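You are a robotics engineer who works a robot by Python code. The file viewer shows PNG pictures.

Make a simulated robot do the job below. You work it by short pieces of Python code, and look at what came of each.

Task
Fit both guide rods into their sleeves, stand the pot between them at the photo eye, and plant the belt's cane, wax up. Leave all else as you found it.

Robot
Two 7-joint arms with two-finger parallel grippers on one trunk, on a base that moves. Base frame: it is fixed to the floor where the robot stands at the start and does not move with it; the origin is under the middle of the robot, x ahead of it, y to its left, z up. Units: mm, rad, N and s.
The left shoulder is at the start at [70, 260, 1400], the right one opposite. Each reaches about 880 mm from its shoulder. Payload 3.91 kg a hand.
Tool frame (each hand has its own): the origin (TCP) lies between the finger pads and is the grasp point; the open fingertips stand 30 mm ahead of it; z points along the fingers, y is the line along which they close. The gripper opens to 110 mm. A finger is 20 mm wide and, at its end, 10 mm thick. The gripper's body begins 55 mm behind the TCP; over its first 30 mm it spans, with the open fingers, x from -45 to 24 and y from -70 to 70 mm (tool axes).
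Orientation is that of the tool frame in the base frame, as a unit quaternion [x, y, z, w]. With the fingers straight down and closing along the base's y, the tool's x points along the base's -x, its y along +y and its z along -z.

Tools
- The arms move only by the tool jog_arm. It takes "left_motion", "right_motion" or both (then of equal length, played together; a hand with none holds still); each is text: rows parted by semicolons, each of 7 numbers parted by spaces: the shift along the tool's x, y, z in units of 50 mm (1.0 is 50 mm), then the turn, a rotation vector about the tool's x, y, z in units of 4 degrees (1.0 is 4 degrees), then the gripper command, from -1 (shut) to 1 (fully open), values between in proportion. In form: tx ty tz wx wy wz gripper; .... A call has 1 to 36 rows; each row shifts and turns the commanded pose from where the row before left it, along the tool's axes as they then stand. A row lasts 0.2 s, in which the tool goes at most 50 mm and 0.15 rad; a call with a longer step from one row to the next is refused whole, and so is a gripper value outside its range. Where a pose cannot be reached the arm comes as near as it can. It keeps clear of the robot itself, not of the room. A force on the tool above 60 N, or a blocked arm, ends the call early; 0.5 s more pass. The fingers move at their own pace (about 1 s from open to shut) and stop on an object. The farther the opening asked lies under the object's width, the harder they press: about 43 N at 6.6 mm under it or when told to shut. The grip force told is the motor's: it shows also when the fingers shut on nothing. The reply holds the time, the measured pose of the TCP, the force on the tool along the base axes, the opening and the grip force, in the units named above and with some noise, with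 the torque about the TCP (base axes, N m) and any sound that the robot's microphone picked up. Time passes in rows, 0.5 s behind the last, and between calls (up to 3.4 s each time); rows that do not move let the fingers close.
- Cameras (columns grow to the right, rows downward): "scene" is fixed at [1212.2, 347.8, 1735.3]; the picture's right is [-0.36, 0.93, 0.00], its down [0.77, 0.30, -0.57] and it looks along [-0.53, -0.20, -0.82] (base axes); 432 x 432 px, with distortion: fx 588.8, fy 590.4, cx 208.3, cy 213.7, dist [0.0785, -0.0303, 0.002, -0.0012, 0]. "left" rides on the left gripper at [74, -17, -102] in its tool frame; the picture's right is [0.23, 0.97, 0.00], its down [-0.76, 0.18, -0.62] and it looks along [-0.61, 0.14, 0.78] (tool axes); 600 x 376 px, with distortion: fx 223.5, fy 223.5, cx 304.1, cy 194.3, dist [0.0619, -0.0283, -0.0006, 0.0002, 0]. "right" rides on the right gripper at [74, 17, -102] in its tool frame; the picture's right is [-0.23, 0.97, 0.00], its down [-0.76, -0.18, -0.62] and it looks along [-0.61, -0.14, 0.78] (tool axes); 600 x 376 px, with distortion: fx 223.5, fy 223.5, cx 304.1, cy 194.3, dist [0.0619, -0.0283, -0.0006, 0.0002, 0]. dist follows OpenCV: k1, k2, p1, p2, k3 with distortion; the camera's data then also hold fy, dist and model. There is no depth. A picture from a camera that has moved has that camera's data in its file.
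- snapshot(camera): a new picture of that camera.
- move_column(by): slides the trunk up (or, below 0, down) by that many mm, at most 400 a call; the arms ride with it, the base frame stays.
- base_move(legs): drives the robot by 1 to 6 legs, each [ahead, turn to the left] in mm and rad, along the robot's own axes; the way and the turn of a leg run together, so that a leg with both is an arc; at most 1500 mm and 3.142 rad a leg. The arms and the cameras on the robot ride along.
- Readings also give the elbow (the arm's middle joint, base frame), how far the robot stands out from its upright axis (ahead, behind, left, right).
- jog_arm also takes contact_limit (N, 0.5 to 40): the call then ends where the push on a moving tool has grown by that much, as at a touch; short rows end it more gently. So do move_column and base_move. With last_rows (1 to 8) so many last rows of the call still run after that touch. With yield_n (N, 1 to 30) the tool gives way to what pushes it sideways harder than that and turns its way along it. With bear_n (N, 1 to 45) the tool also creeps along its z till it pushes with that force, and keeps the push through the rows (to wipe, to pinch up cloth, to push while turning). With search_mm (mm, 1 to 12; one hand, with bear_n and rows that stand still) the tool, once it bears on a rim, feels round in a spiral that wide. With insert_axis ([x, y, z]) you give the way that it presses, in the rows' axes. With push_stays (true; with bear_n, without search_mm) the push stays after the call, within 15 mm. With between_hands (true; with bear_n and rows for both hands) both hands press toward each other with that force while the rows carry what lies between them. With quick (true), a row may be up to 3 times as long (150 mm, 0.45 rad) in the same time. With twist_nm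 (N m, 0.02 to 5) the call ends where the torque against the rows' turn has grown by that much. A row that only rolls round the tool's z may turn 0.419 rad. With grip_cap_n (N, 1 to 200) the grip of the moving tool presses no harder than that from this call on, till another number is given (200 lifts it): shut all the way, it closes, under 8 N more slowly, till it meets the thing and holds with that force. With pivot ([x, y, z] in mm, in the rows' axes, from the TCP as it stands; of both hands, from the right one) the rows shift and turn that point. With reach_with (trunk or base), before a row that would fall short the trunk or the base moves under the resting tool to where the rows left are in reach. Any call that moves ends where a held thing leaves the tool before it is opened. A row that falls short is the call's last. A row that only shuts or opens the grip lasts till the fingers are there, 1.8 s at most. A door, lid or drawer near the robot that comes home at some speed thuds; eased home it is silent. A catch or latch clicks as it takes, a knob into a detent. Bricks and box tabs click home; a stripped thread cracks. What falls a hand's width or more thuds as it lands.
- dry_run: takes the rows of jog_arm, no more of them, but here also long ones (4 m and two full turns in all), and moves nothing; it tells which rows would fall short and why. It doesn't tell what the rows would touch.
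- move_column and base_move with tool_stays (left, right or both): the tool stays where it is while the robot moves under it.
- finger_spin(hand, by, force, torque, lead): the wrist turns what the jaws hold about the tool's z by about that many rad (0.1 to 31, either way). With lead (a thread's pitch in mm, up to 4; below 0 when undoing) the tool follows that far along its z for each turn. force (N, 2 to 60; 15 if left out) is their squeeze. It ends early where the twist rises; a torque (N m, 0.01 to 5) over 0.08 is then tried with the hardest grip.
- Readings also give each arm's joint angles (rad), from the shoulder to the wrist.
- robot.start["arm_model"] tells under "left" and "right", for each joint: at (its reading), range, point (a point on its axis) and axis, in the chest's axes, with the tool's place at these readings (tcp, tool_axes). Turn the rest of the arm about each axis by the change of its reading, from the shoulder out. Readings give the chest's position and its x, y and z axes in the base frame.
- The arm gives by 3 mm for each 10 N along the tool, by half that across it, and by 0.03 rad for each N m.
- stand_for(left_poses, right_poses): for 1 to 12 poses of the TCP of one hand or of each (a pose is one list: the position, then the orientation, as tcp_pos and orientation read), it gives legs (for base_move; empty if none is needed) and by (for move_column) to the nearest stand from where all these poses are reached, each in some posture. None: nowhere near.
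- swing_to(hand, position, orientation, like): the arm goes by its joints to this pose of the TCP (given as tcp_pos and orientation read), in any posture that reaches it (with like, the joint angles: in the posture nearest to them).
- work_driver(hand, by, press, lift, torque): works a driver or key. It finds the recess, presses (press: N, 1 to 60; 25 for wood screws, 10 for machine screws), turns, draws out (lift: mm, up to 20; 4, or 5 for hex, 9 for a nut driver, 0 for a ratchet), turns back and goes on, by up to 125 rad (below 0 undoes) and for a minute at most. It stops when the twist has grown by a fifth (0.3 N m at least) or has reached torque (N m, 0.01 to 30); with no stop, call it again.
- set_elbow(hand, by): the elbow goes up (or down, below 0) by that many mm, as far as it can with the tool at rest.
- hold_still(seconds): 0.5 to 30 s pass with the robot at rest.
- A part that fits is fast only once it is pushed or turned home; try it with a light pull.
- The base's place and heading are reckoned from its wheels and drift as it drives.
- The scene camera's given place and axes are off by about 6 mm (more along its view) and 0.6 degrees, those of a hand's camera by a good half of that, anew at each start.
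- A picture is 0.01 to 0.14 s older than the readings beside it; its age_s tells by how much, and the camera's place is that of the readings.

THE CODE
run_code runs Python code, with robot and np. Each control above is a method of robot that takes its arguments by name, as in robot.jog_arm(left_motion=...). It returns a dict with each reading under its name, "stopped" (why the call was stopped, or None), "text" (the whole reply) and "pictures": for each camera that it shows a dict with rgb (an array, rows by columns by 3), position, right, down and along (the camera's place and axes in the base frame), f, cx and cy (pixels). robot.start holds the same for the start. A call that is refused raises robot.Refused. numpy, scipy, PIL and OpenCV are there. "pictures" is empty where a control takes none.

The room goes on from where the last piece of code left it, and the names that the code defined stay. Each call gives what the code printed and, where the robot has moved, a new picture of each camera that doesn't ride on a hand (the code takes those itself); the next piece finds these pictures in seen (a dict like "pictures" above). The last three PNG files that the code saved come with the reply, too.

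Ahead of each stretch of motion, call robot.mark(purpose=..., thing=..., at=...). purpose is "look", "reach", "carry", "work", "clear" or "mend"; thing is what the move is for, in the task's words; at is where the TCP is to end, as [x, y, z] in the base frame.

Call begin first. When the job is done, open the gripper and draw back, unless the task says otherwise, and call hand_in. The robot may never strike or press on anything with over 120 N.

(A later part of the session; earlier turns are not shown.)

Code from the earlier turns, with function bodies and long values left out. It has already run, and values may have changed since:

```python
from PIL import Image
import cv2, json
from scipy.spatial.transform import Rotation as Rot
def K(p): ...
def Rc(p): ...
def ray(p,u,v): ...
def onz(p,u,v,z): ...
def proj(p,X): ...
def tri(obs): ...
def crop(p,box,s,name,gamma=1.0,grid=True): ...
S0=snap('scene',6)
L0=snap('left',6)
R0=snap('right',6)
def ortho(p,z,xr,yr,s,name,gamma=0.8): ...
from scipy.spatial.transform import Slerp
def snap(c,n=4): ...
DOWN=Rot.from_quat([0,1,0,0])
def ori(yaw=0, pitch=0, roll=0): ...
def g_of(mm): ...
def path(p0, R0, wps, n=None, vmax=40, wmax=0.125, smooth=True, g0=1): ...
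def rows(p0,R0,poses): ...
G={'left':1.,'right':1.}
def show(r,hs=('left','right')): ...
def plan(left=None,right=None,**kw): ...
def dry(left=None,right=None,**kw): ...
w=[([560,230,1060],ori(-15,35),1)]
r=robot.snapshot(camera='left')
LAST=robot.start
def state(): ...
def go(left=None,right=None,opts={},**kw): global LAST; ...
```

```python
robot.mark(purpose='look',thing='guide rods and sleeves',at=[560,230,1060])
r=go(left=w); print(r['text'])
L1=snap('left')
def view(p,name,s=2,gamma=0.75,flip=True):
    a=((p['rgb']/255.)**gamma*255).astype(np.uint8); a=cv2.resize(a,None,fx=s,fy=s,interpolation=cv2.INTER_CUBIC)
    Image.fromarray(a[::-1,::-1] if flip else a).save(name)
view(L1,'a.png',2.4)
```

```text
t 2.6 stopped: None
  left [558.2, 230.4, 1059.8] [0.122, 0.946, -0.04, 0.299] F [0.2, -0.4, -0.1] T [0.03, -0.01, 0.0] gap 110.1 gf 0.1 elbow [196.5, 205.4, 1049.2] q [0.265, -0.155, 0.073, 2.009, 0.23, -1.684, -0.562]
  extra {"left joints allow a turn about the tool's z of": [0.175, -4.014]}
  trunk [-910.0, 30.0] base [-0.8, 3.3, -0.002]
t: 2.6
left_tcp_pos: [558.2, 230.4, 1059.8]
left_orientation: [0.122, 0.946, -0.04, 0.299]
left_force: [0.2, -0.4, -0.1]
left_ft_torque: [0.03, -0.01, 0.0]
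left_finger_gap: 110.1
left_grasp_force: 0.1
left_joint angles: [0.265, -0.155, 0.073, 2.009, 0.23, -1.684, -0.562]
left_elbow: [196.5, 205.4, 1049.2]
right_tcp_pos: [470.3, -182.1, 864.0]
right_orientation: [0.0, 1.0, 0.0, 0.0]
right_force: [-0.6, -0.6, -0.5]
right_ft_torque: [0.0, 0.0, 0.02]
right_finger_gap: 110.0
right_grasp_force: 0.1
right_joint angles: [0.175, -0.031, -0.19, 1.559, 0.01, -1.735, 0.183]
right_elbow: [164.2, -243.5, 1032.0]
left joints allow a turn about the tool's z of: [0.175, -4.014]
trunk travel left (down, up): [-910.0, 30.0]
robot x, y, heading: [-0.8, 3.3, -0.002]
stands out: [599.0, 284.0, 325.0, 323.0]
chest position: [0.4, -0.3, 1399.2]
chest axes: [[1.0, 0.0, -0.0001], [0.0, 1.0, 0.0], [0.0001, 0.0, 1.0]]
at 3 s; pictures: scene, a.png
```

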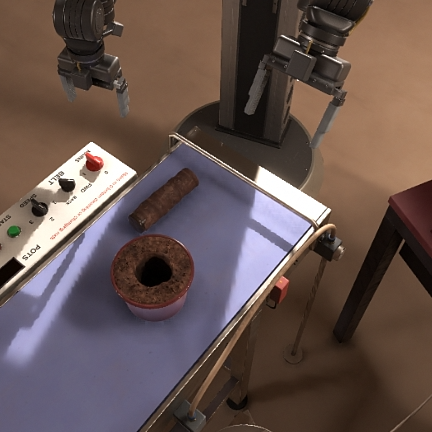

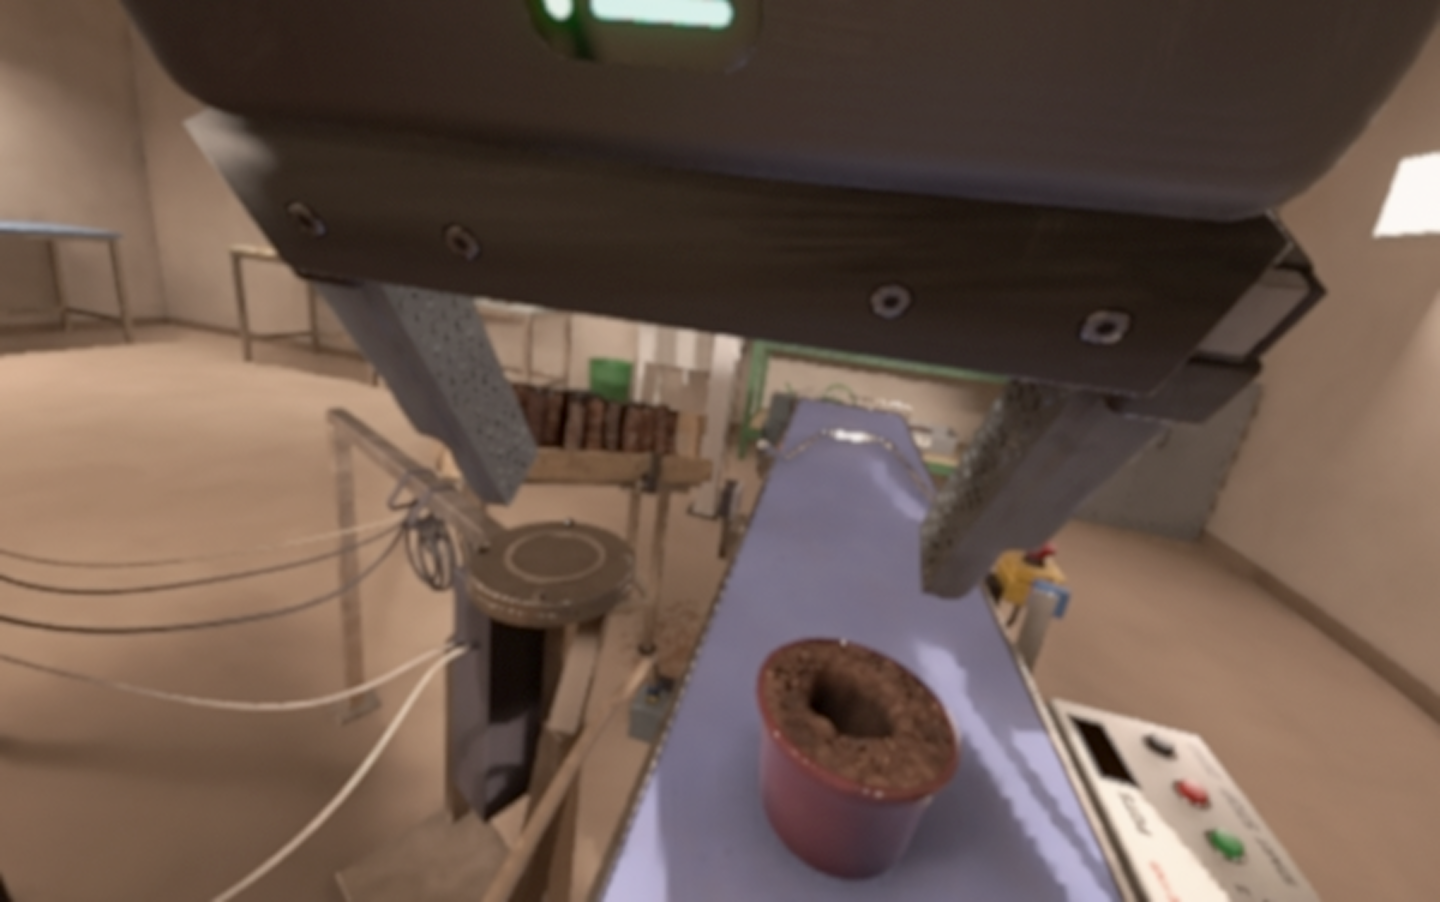

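```python
def cropf(p,box,s,name,gamma=0.8,sharp=0):
    x0,y0,x1,y1=box
    a=p['rgb'].astype(float)
    if sharp: a=np.clip(a+sharp*(a-cv2.GaussianBlur(a,(0,0),1.2)),0,255)
    a=((a[y0:y1,x0:x1]/255)**gamma*255).astype(np.uint8)
    a=cv2.resize(a,None,fx=s,fy=s,interpolation=cv2.INTER_CUBIC)[::-1,::-1].copy()
    st=10 if s>=5 else (20 if s>=2.4 else 50)
    for x in range((x0//st+1)*st,x1,st):
        X=int((x1-x-.5)*s); cv2.line(a,(X,0),(X,8),(255,255,0),1); cv2.putText(a,str(x),(X-12,20),0,0.38,(255,255,0),1)
    for y in range((y0//st+1)*st,y1,st):
        Y=int((y1-y-.5)*s); cv2.line(a,(0,Y),(8,Y),(255,255,0),1); cv2.putText(a,str(y),(10,Y+4),0,0.38,(255,255,0),1)
    Image.fromarray(a).save(name); return a
L1=snap('left',10)
cropf(L1,(140,80,340,240),7,'a.png',0.9,1.5)
ortho(L1,705,(600,3200),(-1200,600),0.5,'b.png');
print(L1['position'])
```

```text
[ 439.2  245.  1099.8]
at 3 s; pictures: a.png, b.png
```

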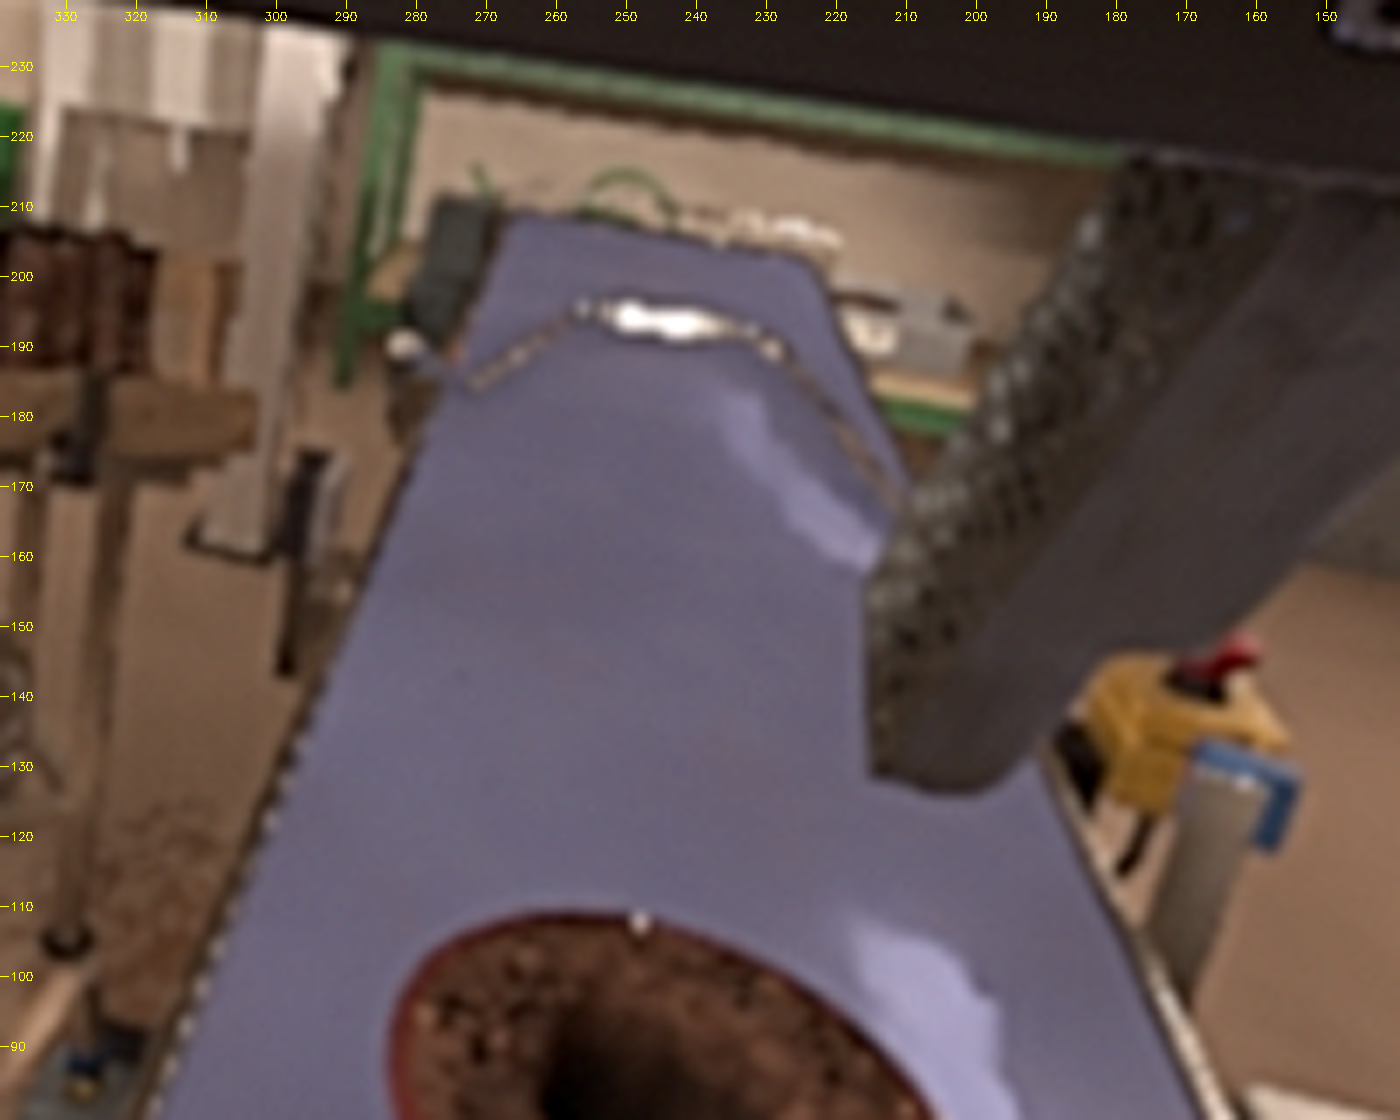

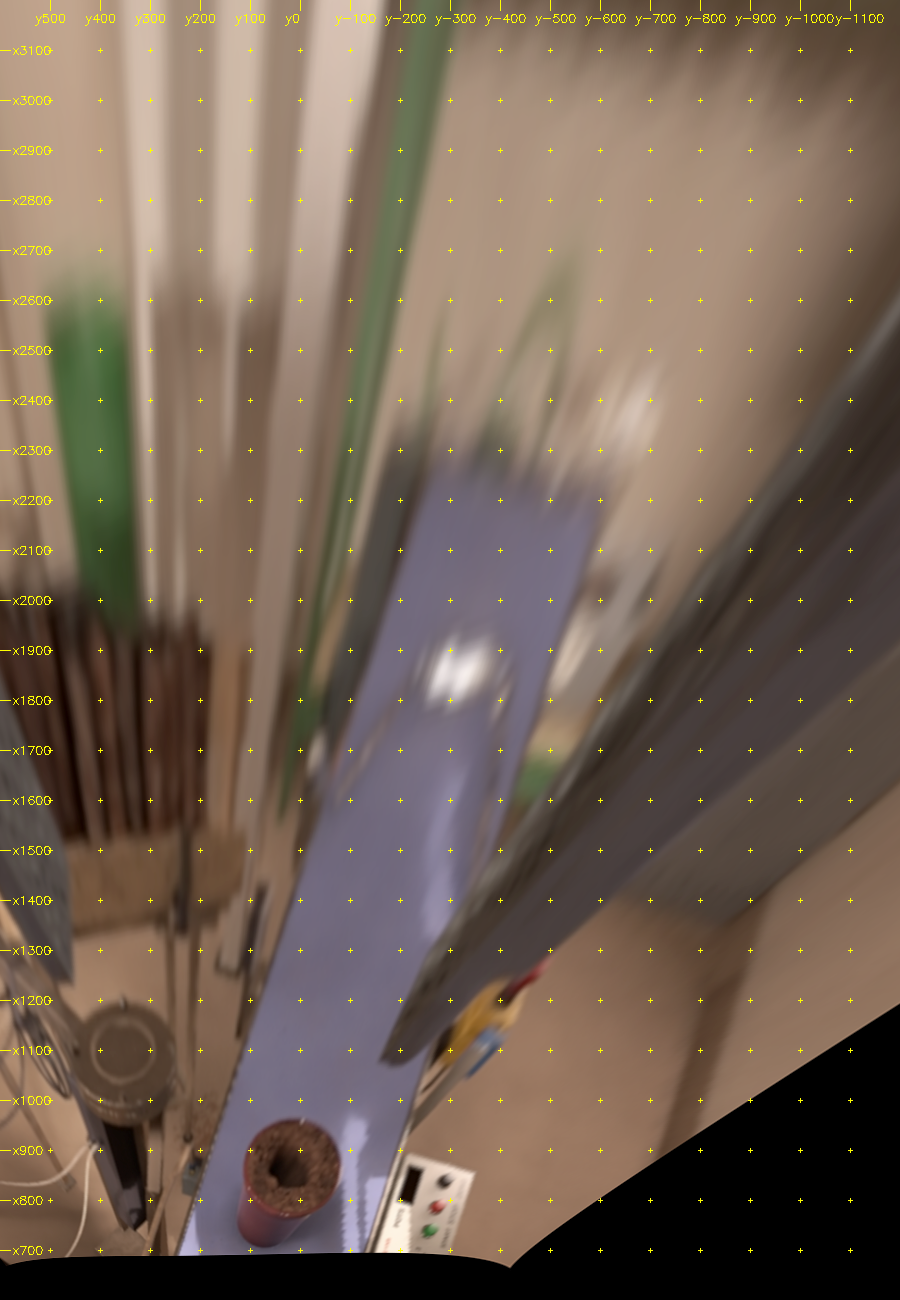

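```python
w=[([680,-240,1160],ori(-5,30),1)]
d=dry(right=w)
if 'every row' in d['text']:
    robot.mark(purpose='look',thing='guide rods, sleeves and the aisle beside the belt',at=w[0][0])
    r=go(right=w)
    R1=snap('right',8); view(R1,'a.png',2.4)
    cropf(R1,(220,90,420,240),7,'b.png',0.9,0.5)
```

```text
every row is in reach
t 5.5 stopped: None
  right [678.3, -240.8, 1158.8] [0.04, 0.965, -0.012, 0.258] F [0.2, -0.1, -0.5] T [0.01, 0.02, -0.03] gap 110.0 gf 0.0 elbow [339.6, -257.1, 1134.6] q [0.71, 0.002, -0.051, 1.623, -0.133, -1.819, 0.251]
  extra {"right joints allow a turn about the tool's z of": [3.665, 0.0]}
  trunk [-910.0, 30.0] base [-0.8, 3.3, -0.002]
at 6 s; pictures: scene, a.png, b.png
```

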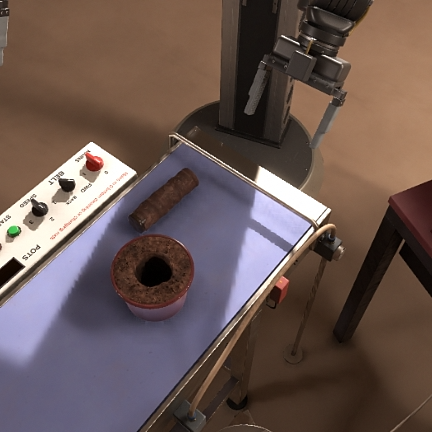

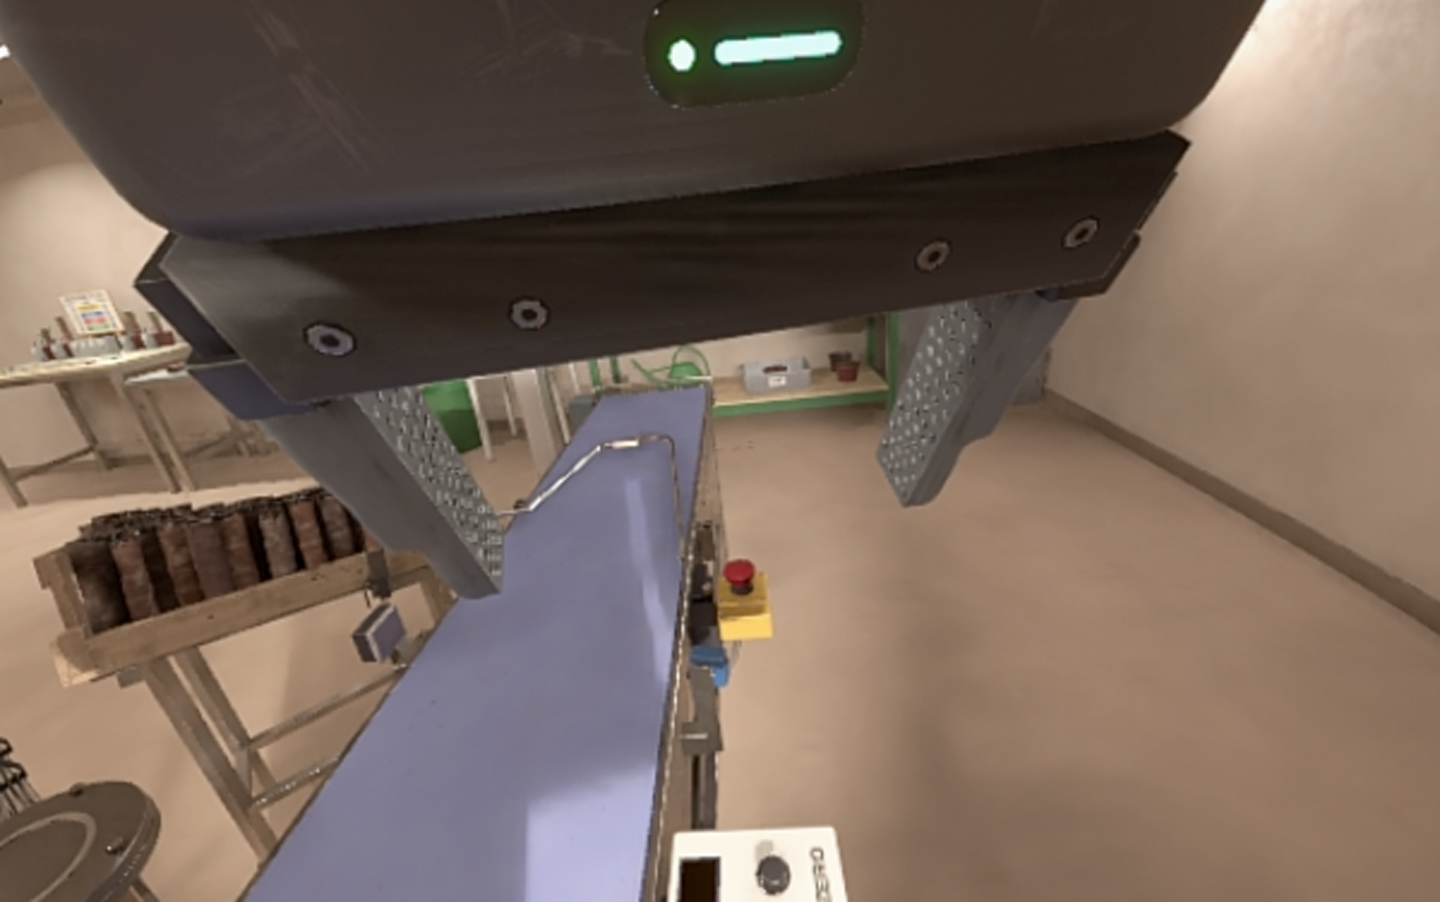

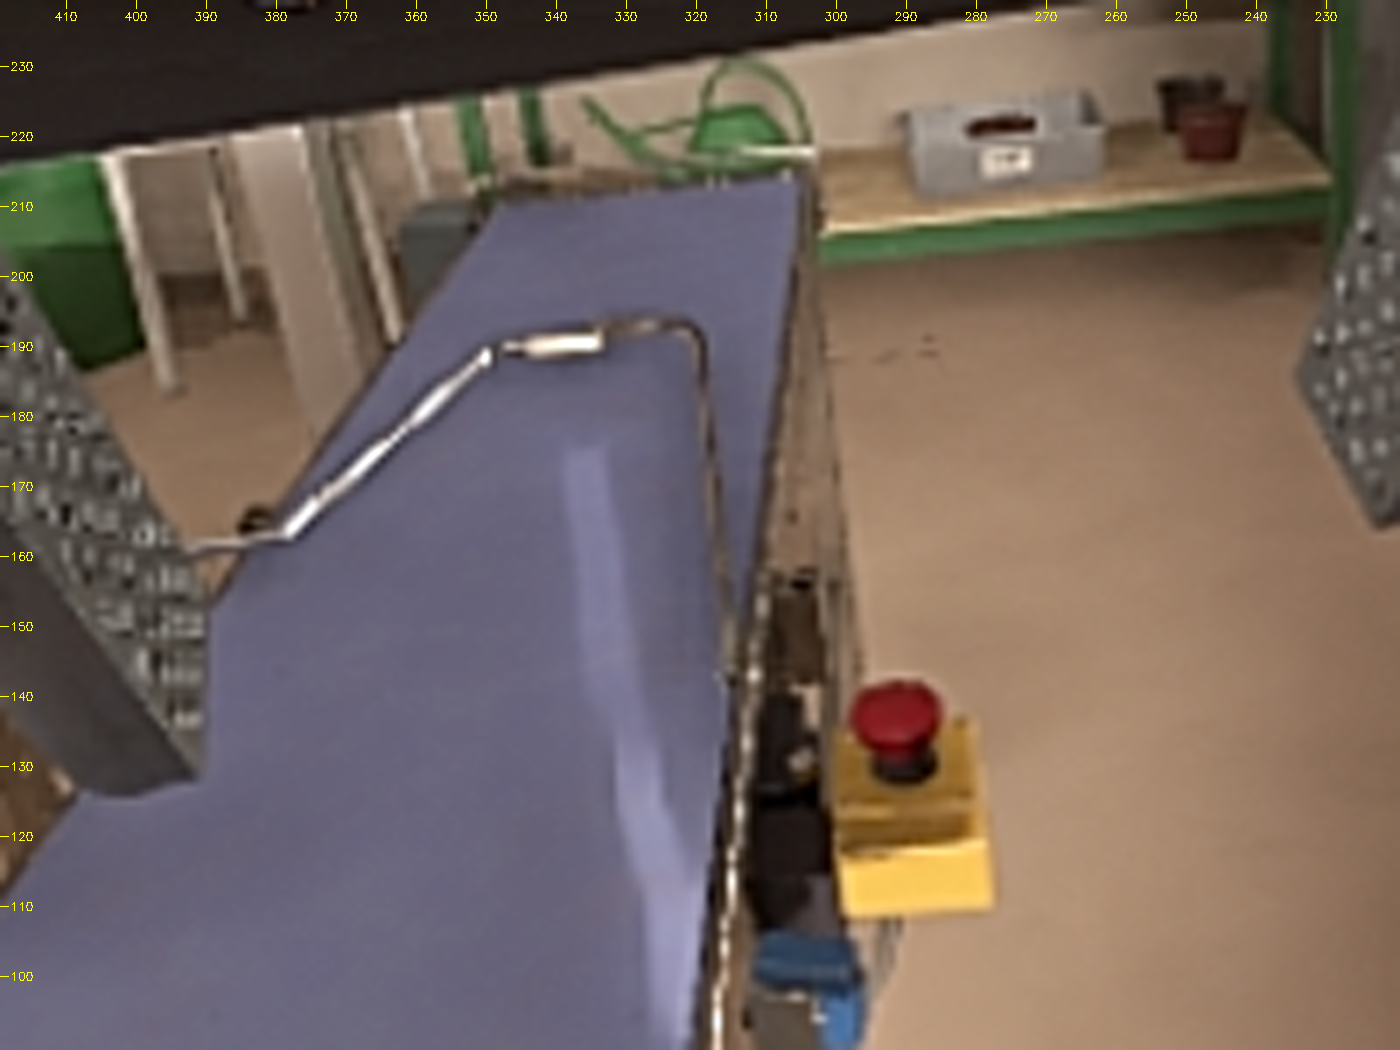

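```python
print('left bend',tri([(L1,272,184),(R1,378.5,163)]))
print('left top bend',tri([(L1,256.5,195.5),(R1,349.5,189)]))
print('right top bend',tri([(L1,229.5,191),(R1,320,192)]))
print('far L',tri([(L1,267,208),(R1,348,210.5)]))
print('far R',tri([(L1,224,202),(R1,305,213.5)]))
print('blue',tri([(L1,161,130),(R1,304,102)]))
print('estop',tri([(L1,166,147),(R1,291,137)]))
print('refl',tri([(L1,295,168),(R1,442,112)]))
ortho(R1,705,(800,2400),(-900,400),0.8,'a.png');
cropf(R1,(270,0,480,170),6,'b.png',0.7,0.5)
ortho(R1,0,(500,4200),(-2600,800),0.3,'c.png');
```

```text
left bend (array([1611.8,  -75.4,  697.4]), [1.8, 1.8])
left top bend (array([1877.2, -240.9,  698.3]), [4.7, 4.7])
right top bend (array([1833.7, -416.6,  697.2]), [7.2, 7.2])
far L (array([2441.1, -304.5,  659.1]), [2.6, 2.6])
far R (array([2232.6, -628.1,  687. ]), [6.1, 6.1])
blue (array([1025.9, -294.4,  759.5]), [0.9, 0.9])
estop (array([1166.1, -379.9,  748.3]), [0.6, 0.6])
refl (array([1263.2,  102. ,  740.8]), [0.4, 0.4])
at 6 s; pictures: a.png, b.png, c.png
```

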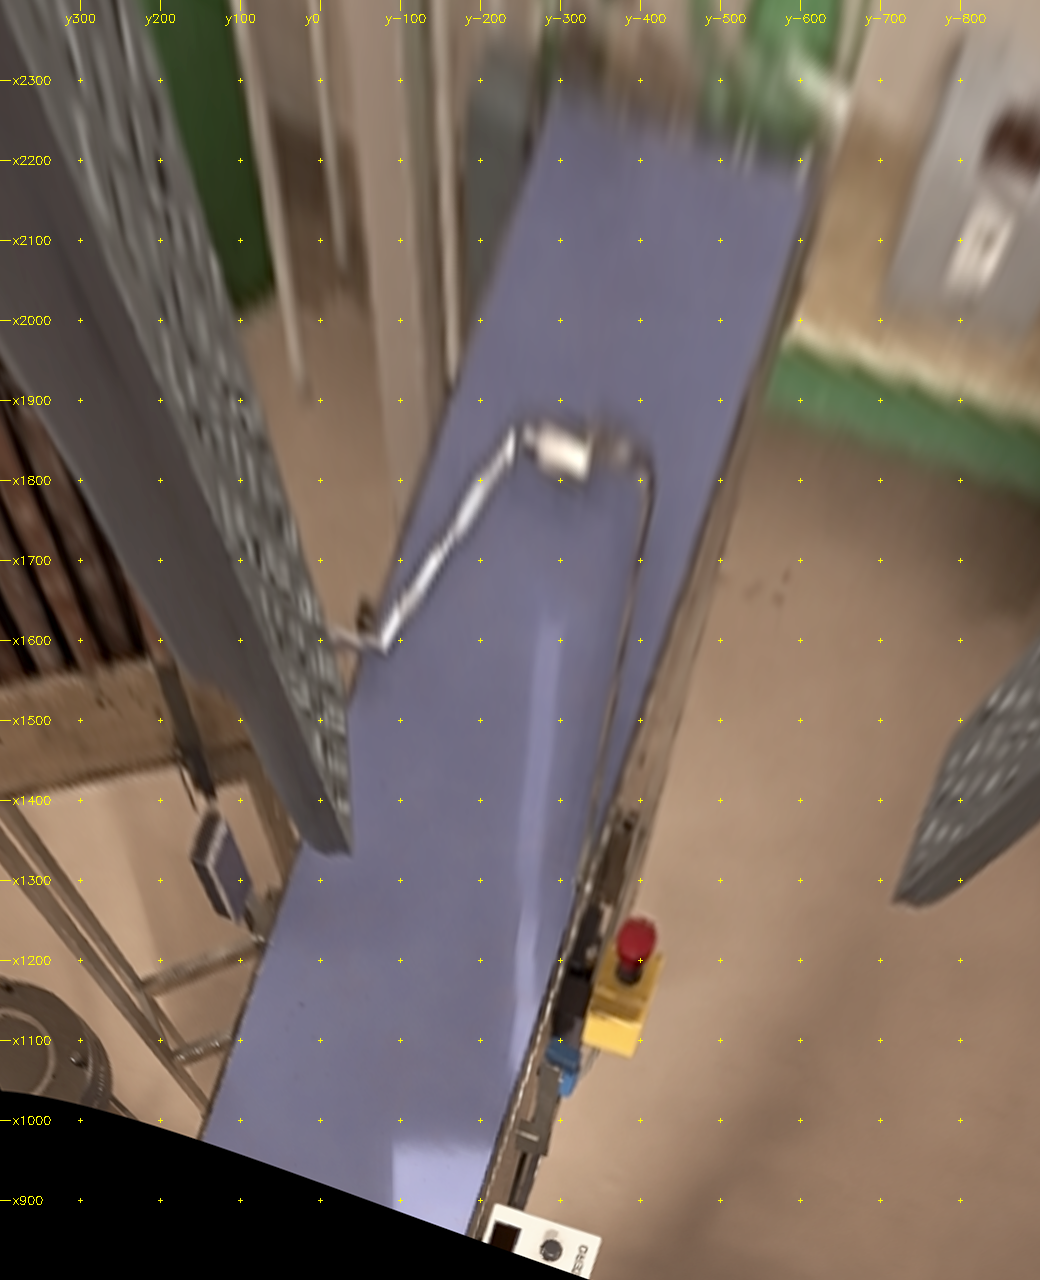

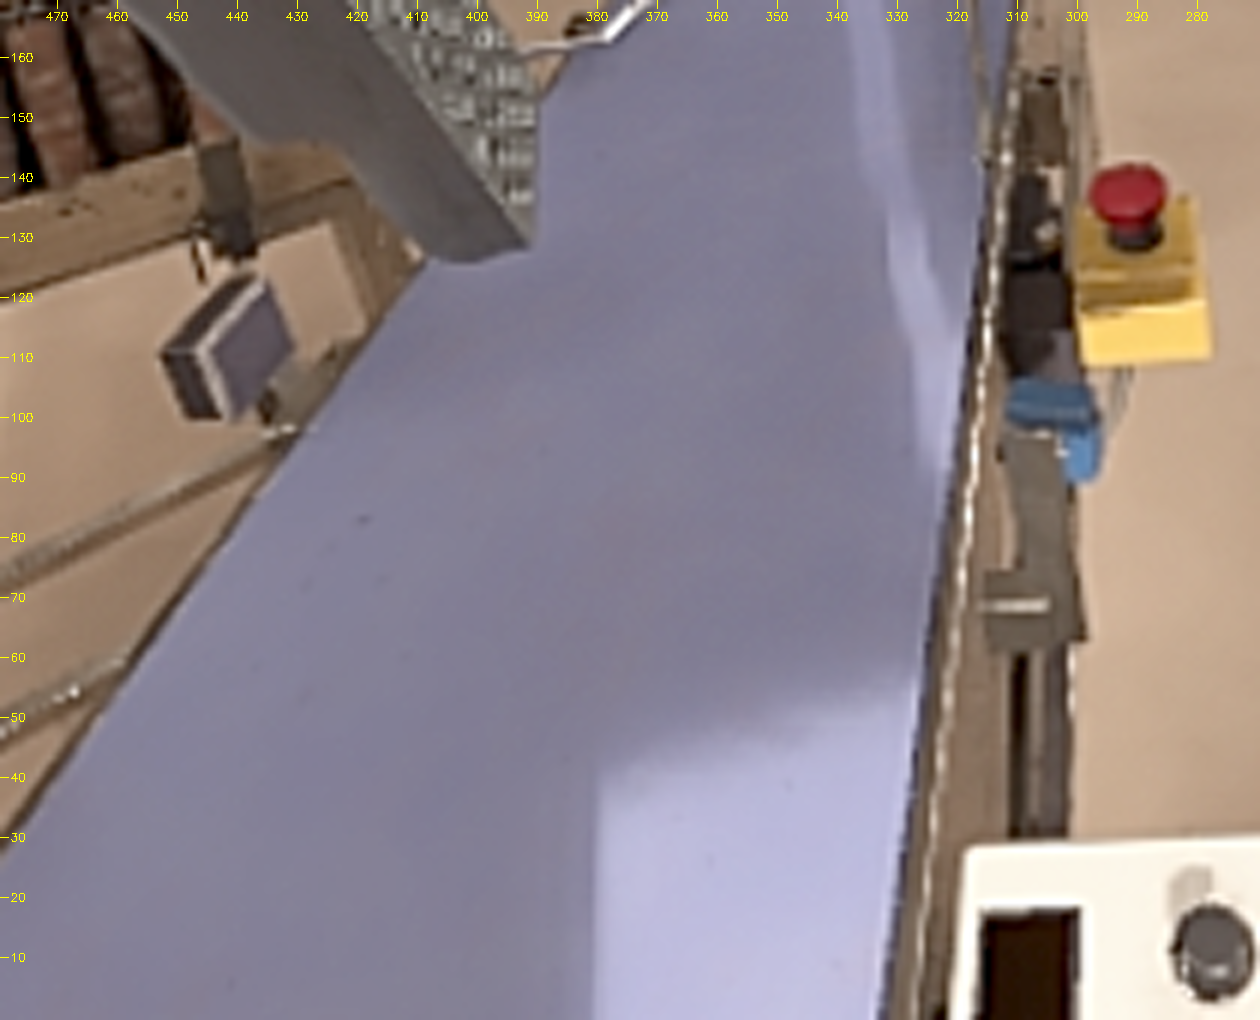

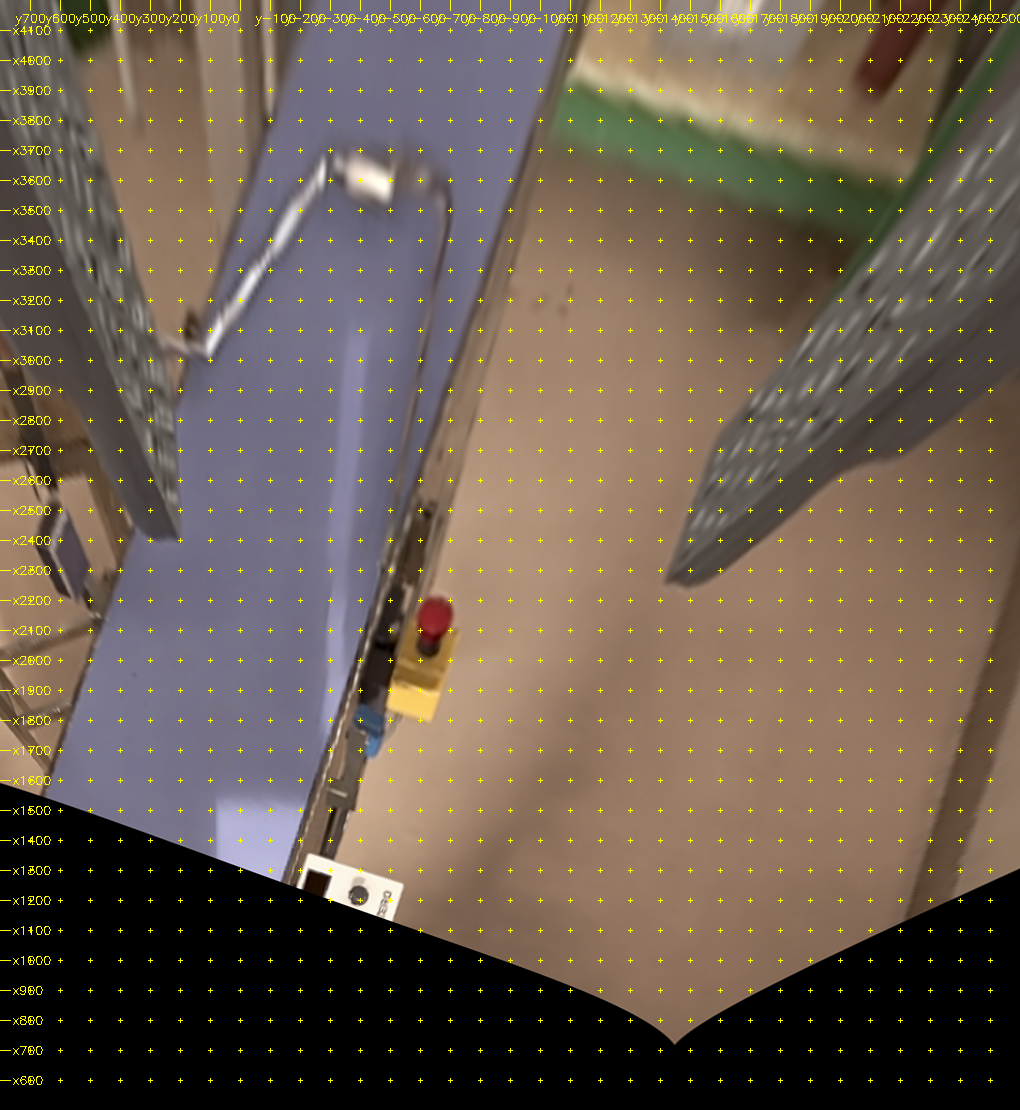

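```python
print('left dark block',tri([(L1,327,180),(R1,442,137)]))
print('right dark block',tri([(L1,186,133),(R1,308,135)]))
a=onz(S0,311,225,703);b=onz(S0,137,431,703);print(a,b,np.degrees(np.arctan2(*(b-a)[1::-1])))
a2=onz(S0,180,145,703);b2=onz(S0,0,308,703);print(a2,b2,np.degrees(np.arctan2(*(b2-a2)[1::-1])))
TH=np.radians(-17.7)
def uv(X): X=np.array(X,float); return np.array([X[0]*np.cos(TH)+X[1]*np.sin(TH),-X[0]*np.sin(TH)+X[1]*np.cos(TH),X[2]]).round(1)
def xy(u,v,z): return np.array([u*np.cos(TH)-v*np.sin(TH),u*np.sin(TH)+v*np.cos(TH),z])
for n,X in dict(a=a,b=b,a2=a2,b2=b2,blue=[1026,-294,760],estop=[1166,-380,748],refl=[1263,102,741],A1=[1600,-75,700],A2=[1860,-240,700],B1=[1830,-412,700],B2=[1370,-340,700],sl=tri([(L1,327,180),(R1,442,137)])[0],sr=tri([(L1,186,133),(R1,308,135)])[0]).items(): print(n,uv(X))
for z in (200,300,400): print(z,onz(S0,217,128,z),onz(S0,280,146,z),onz(S0,313,170,z),onz(S0,176,128,z))
```

```text
left dark block (array([1633.5,  229.4,  630.7]), [3.2, 3.2])
right dark block (array([1219.4, -341.5,  683.3]), [28.5, 28.5])
[498.34908229 303.91452729 703.        ] [1004.56206714  139.64415288  703.        ] -17.978683078908727
[392.95258164 -37.4572437  703.        ] [ 892.52174058 -198.31945481  703.        ] -17.848656431564166
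a [382.4 441.  703. ]
b [914.6 438.5 703. ]
a2 [385.7  83.8 703. ]
b2 [910.6  82.4 703. ]
blue [1066.8   31.9  760. ]
estop [1226.3   -7.5  748. ]
refl [1172.2  481.2  741. ]
A1 [1547.1  415.   700. ]
A2 [1844.9  336.9  700. ]
B1 [1868.6  163.9  700. ]
B2 [1408.5   92.6  700. ]
sl [1486.4  715.2  630.7]
sr [1265.5   45.4  683.3]
200 [-125.48281446 -134.05130504  200.        ] [-125.19956535   96.95745177  200.        ] [-63.82639674 230.31520537 200.        ] [ -73.66411215 -268.37995513  200.        ]
300 [ -38.3543826  -102.66647438  300.        ] [-38.08958259 113.2957927  300.        ] [ 19.28611526 237.96744237 300.        ] [  10.08916814 -228.24578232  300.        ]
400 [ 48.77404927 -71.28164373 400.        ] [ 49.02040018 129.63413362 400.        ] [102.39862726 245.61967937 400.        ] [  93.84244842 -188.11160951  400.        ]
at 6 s; pictures: none, as the robot has not moved
```

```python
TH=np.radians(-17.9)
legs=[[0,np.radians(-62-17.9)],[1000*np.radians(62),np.radians(62)],[60,0],[240*np.pi/2,np.pi/2]]
legs=[[round(float(a),1),round(float(b),4)] for a,b in legs]
robot.mark(purpose='reach',thing='guide rods',at=[round(float(x)) for x in xy(1183+241,-290+678,1159)])
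r=robot.base_move(legs=legs); LAST=r; show(r)
b=r['robot x, y, heading']; print(uv([b[0],b[1],0]),np.degrees(b[2]-TH))
L2=snap('left');R2=snap('right');view(L2,'a.png');view(R2,'b.png')
```

```text
t 20.1 stopped: None
  left [974.4, 7.4, 1060.1] [-0.481, 0.824, 0.151, 0.259] F [-0.6, -0.1, -0.5] T [0.02, -0.01, -0.04] gap 110.1 gf 0.1 elbow [894.5, -345.5, 1044.4] q [0.269, -0.115, 0.012, 2.005, 0.354, -1.691, -0.611]
  right [1459.5, 4.5, 1158.7] [-0.558, 0.789, 0.148, 0.212] F [-0.9, 0.5, -0.2] T [-0.02, 0.0, 0.02] gap 110.0 gf 0.0 elbow [1389.5, -330.4, 1133.2] q [0.71, 0.002, -0.052, 1.623, -0.133, -1.815, 0.251]
  extra {'cut short': 'leg 2, 4'}
  trunk [-911.0, 29.0] base [1053.1, -591.2, 1.317]
[1183.8 -238.9    0. ] 93.3585416187294
at 20 s; pictures: scene, a.png, b.png
```

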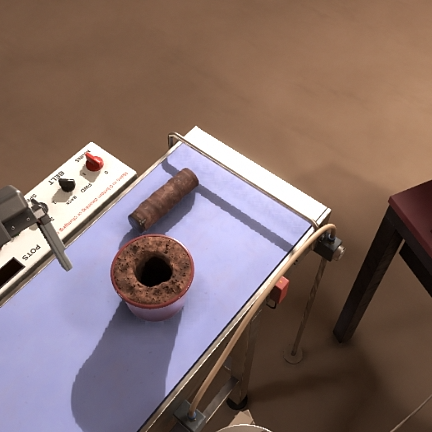

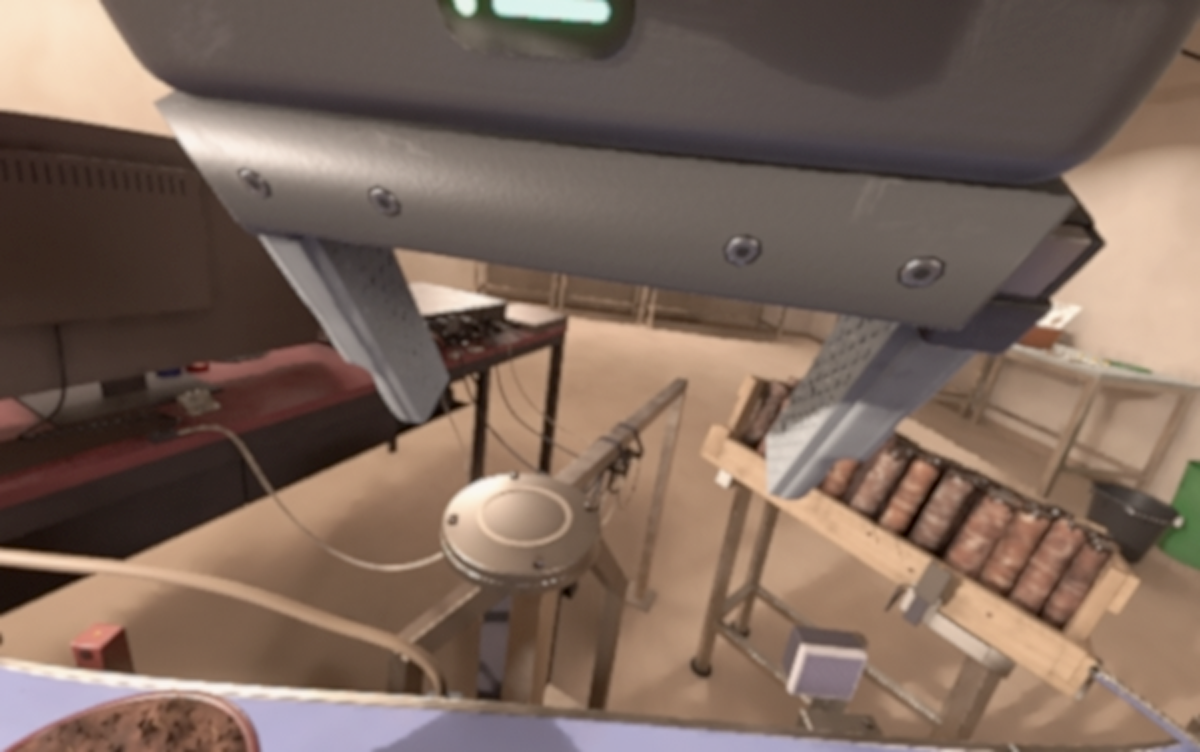

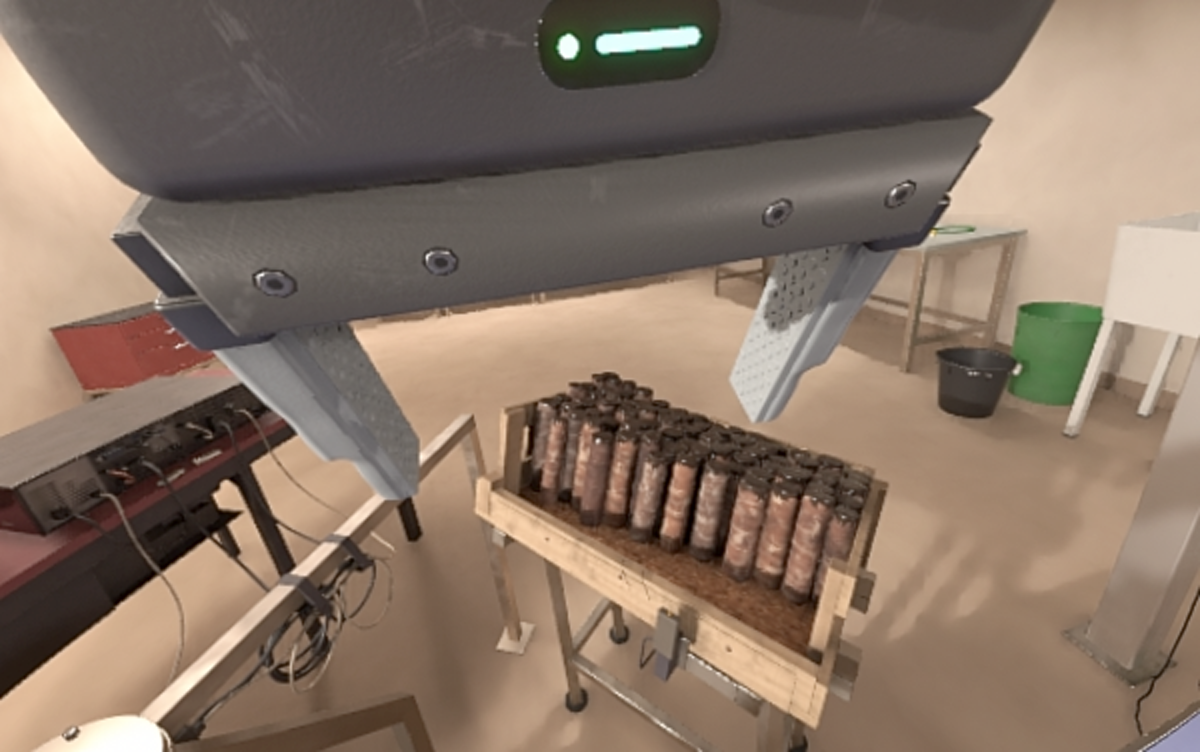

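```python
print(r['text'])
S2=snap('scene',8)
crop(S2,(100,150,220,330),6,'a.png',0.8)
crop(S2,(0,160,110,290),8,'b.png',0.8)
st=state();p,R=st['left']
print(proj(S2,[p+R.apply([0,60,30]),p+R.apply([10,55,30]),p+R.apply([-10,55,30])]))
cropf(L2,(0,0,240,120),5,'c.png',0.9,1)
```

```text
t: 20.1
left_tcp_pos: [974.4, 7.4, 1060.1]
left_orientation: [-0.481, 0.824, 0.151, 0.259]
left_force: [-0.6, -0.1, -0.5]
left_ft_torque: [0.02, -0.01, -0.04]
left_finger_gap: 110.1
left_grasp_force: 0.1
left_joint angles: [0.269, -0.115, 0.012, 2.005, 0.354, -1.691, -0.611]
left_elbow: [894.5, -345.5, 1044.4]
right_tcp_pos: [1459.5, 4.5, 1158.7]
right_orientation: [-0.558, 0.789, 0.148, 0.212]
right_force: [-0.9, 0.5, -0.2]
right_ft_torque: [-0.02, 0.0, 0.02]
right_finger_gap: 110.0
right_grasp_force: 0.0
right_joint angles: [0.71, 0.002, -0.052, 1.623, -0.133, -1.815, 0.251]
right_elbow: [1389.5, -330.4, 1133.2]
trunk travel left (down, up): [-911.0, 29.0]
robot x, y, heading: [1053.1, -591.2, 1.317]
stands out: [708.0, 284.0, 324.0, 323.0]
chest position: [1054.6, -590.3, 1400.8]
chest axes: [[0.2537, 0.9673, -0.0005], [-0.9673, 0.2537, -0.0004], [-0.0002, 0.0006, 1.0]]
cut short: leg 2, 4
[[ 76.25223947 283.88977517]
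 [ 70.49808991 283.83053472]
 [ 75.54314455 288.33474538]]
at 20 s; pictures: a.png, b.png, c.png
```

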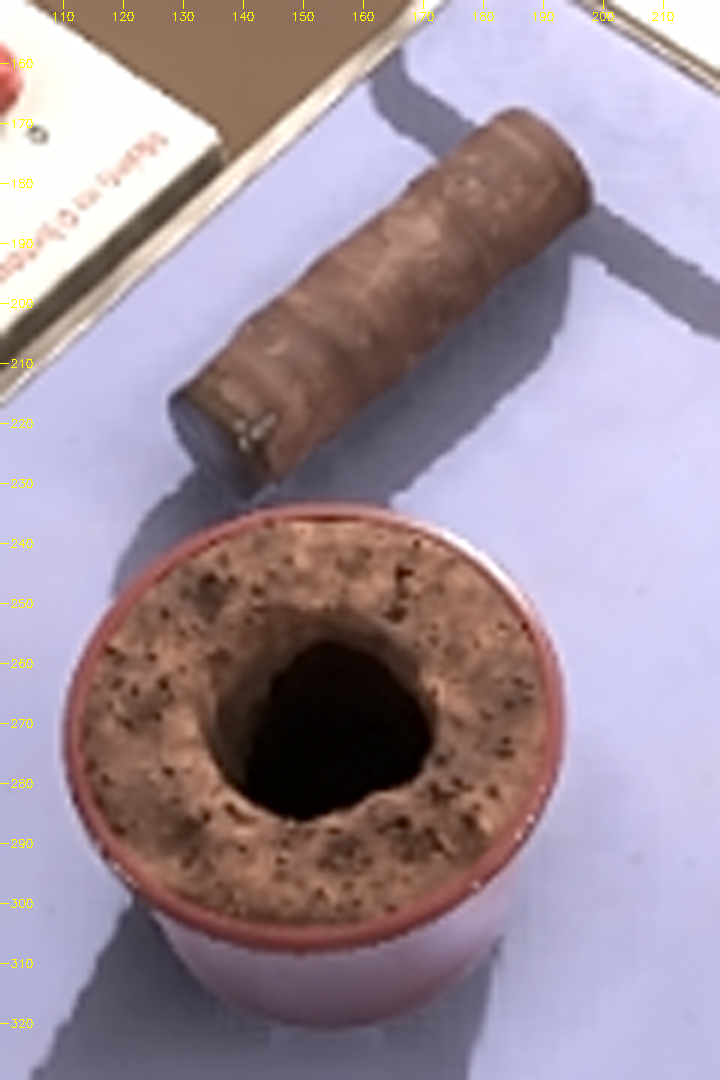

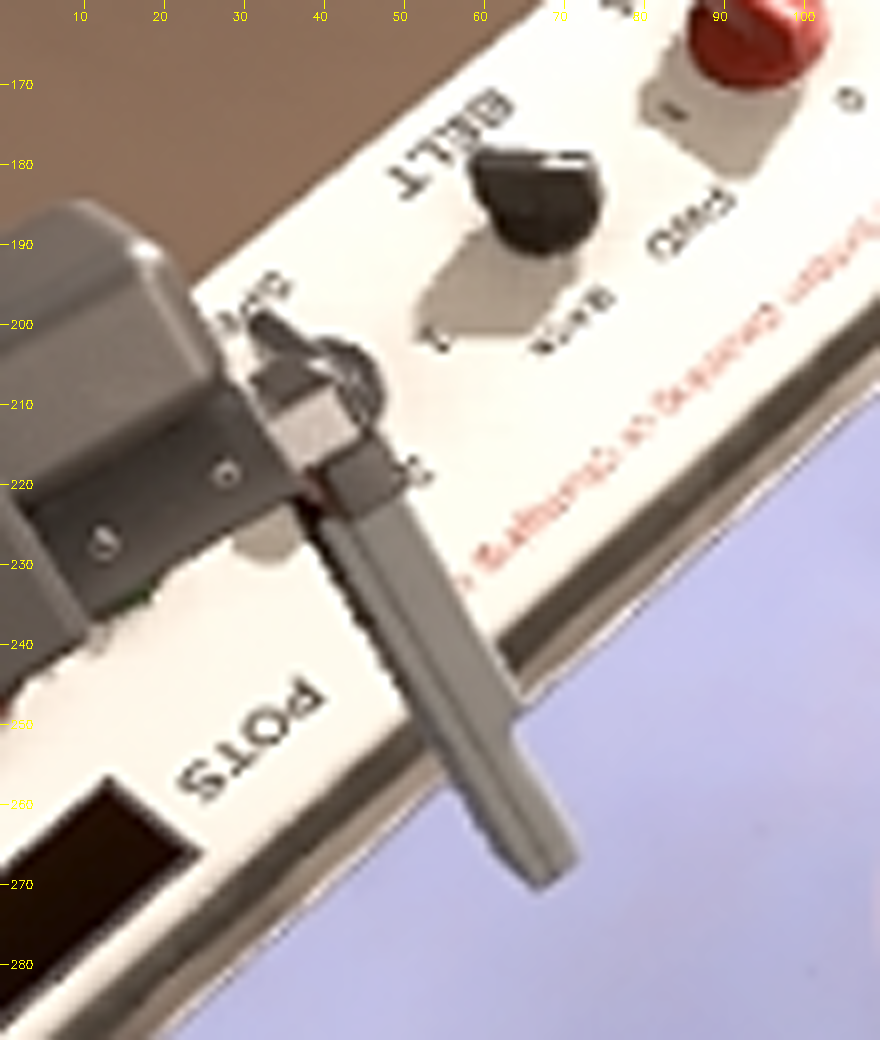

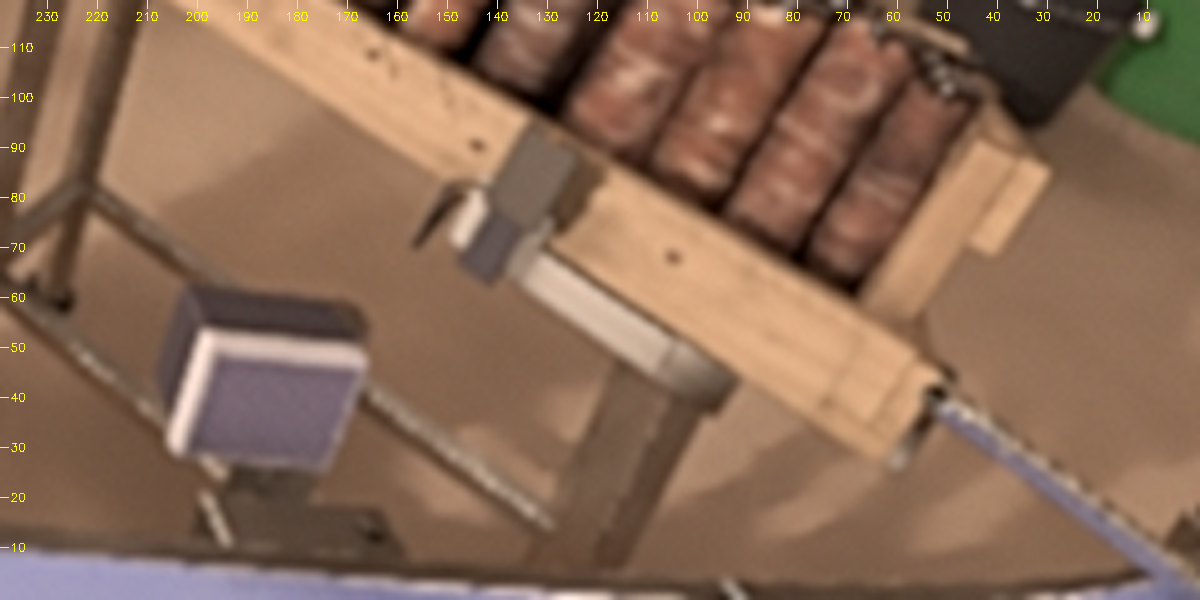

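```python
def bo(yaw=0,pitch=0,roll=0): return ori(np.degrees(TH)+90+yaw,pitch,roll)
wl=[(xy(1030,270,1020),bo(-90),1)]; wr=[(xy(1740,270,1020),bo(90),1)]
dry(left=wl,right=wr)
```

```text
left hand would fall short: row 11, 12, 13, 14, 15 (row 11: joint 6 at its end (1 is at the shoulder); short by 8.0 mm and 0.105 rad; another posture of the arm reaches the last pose; with reach_with the robot looks for a place from which the rows are in reach)
right hand would fall short: row 2, 3, 4, 5, 6, 7, 8, 9, 10, 11, 12, 13, 14, 15, 16 (row 2: the arm would meet the robot's body; short by 20.0 mm and 0.087 rad; another posture of the arm reaches the last pose; with reach_with the robot looks for a place from which the rows are in reach)
at 20 s; pictures: scene
```

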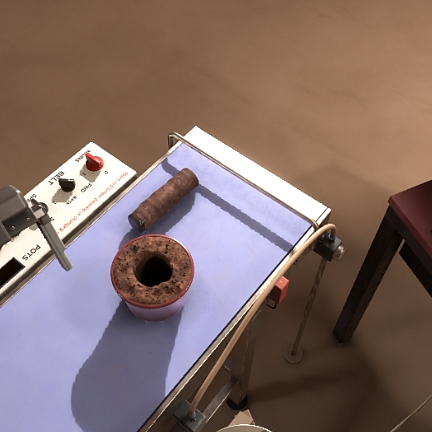

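```python
for z,yaw,pt in [(950,-90,0),(1000,-90,10),(950,-60,0)]:
    print('L',z,yaw,pt,end=' ');dry(left=[(xy(1030,270,z),bo(0,pt,-yaw),1)])
for u,z,yaw,pt in [(1700,950,90,0),(1700,1000,90,10),(1450,950,-90,0),(1450,1000,-90,10),(1600,930,0,0)]:
    print('R',u,z,yaw,pt,end=' ');dry(right=[(xy((1390+u)/2,380,1060),bo(0,22,0),1),(xy(u,270,z),bo(0,pt,-yaw),1)])
print(uv(state()['left'][0]),uv(state()['right'][0]))
```

```text
L 950 -90 0 every row is in reach
L 1000 -90 10 every row is in reach
L 950 -60 0 every row is in reach
R 1700 950 90 0 right hand would fall short: row 4, 5, 6, 7, 8, 9, 10, 11, 12, 13, 14, 15, 16, 17, 18, 19, 20 (row 4: the arm would meet the robot's body; short by 36.0 mm and 0.035 rad; another posture of the arm reaches the last pose; with reach_with the robot looks for a place from which the rows are in reach)
R 1700 1000 90 10 right hand would fall short: row 4, 5, 6, 7, 8, 9, 10, 11, 12, 13, 14, 15, 16, 17, 18, 19, 20 (row 4: the arm would meet the robot's body; short by 35.0 mm and 0.017 rad; another posture of the arm reaches the last pose; with reach_with the robot looks for a place from which the rows are in reach)
R 1450 950 -90 0 every row is in reach
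R 1450 1000 -90 10 every row is in reach
R 1600 930 0 0 right hand would fall short: row 4, 5, 6, 7, 8, 9, 10, 11, 12 (row 4: the arm would meet the robot's body; short by 21.0 mm and 0.017 rad; another posture of the arm reaches the last pose; with reach_with the robot looks for a place from which the rows are in reach)
[ 925.   306.5 1060.1] [1387.5  452.9 1158.7]
at 20 s; pictures: scene
```

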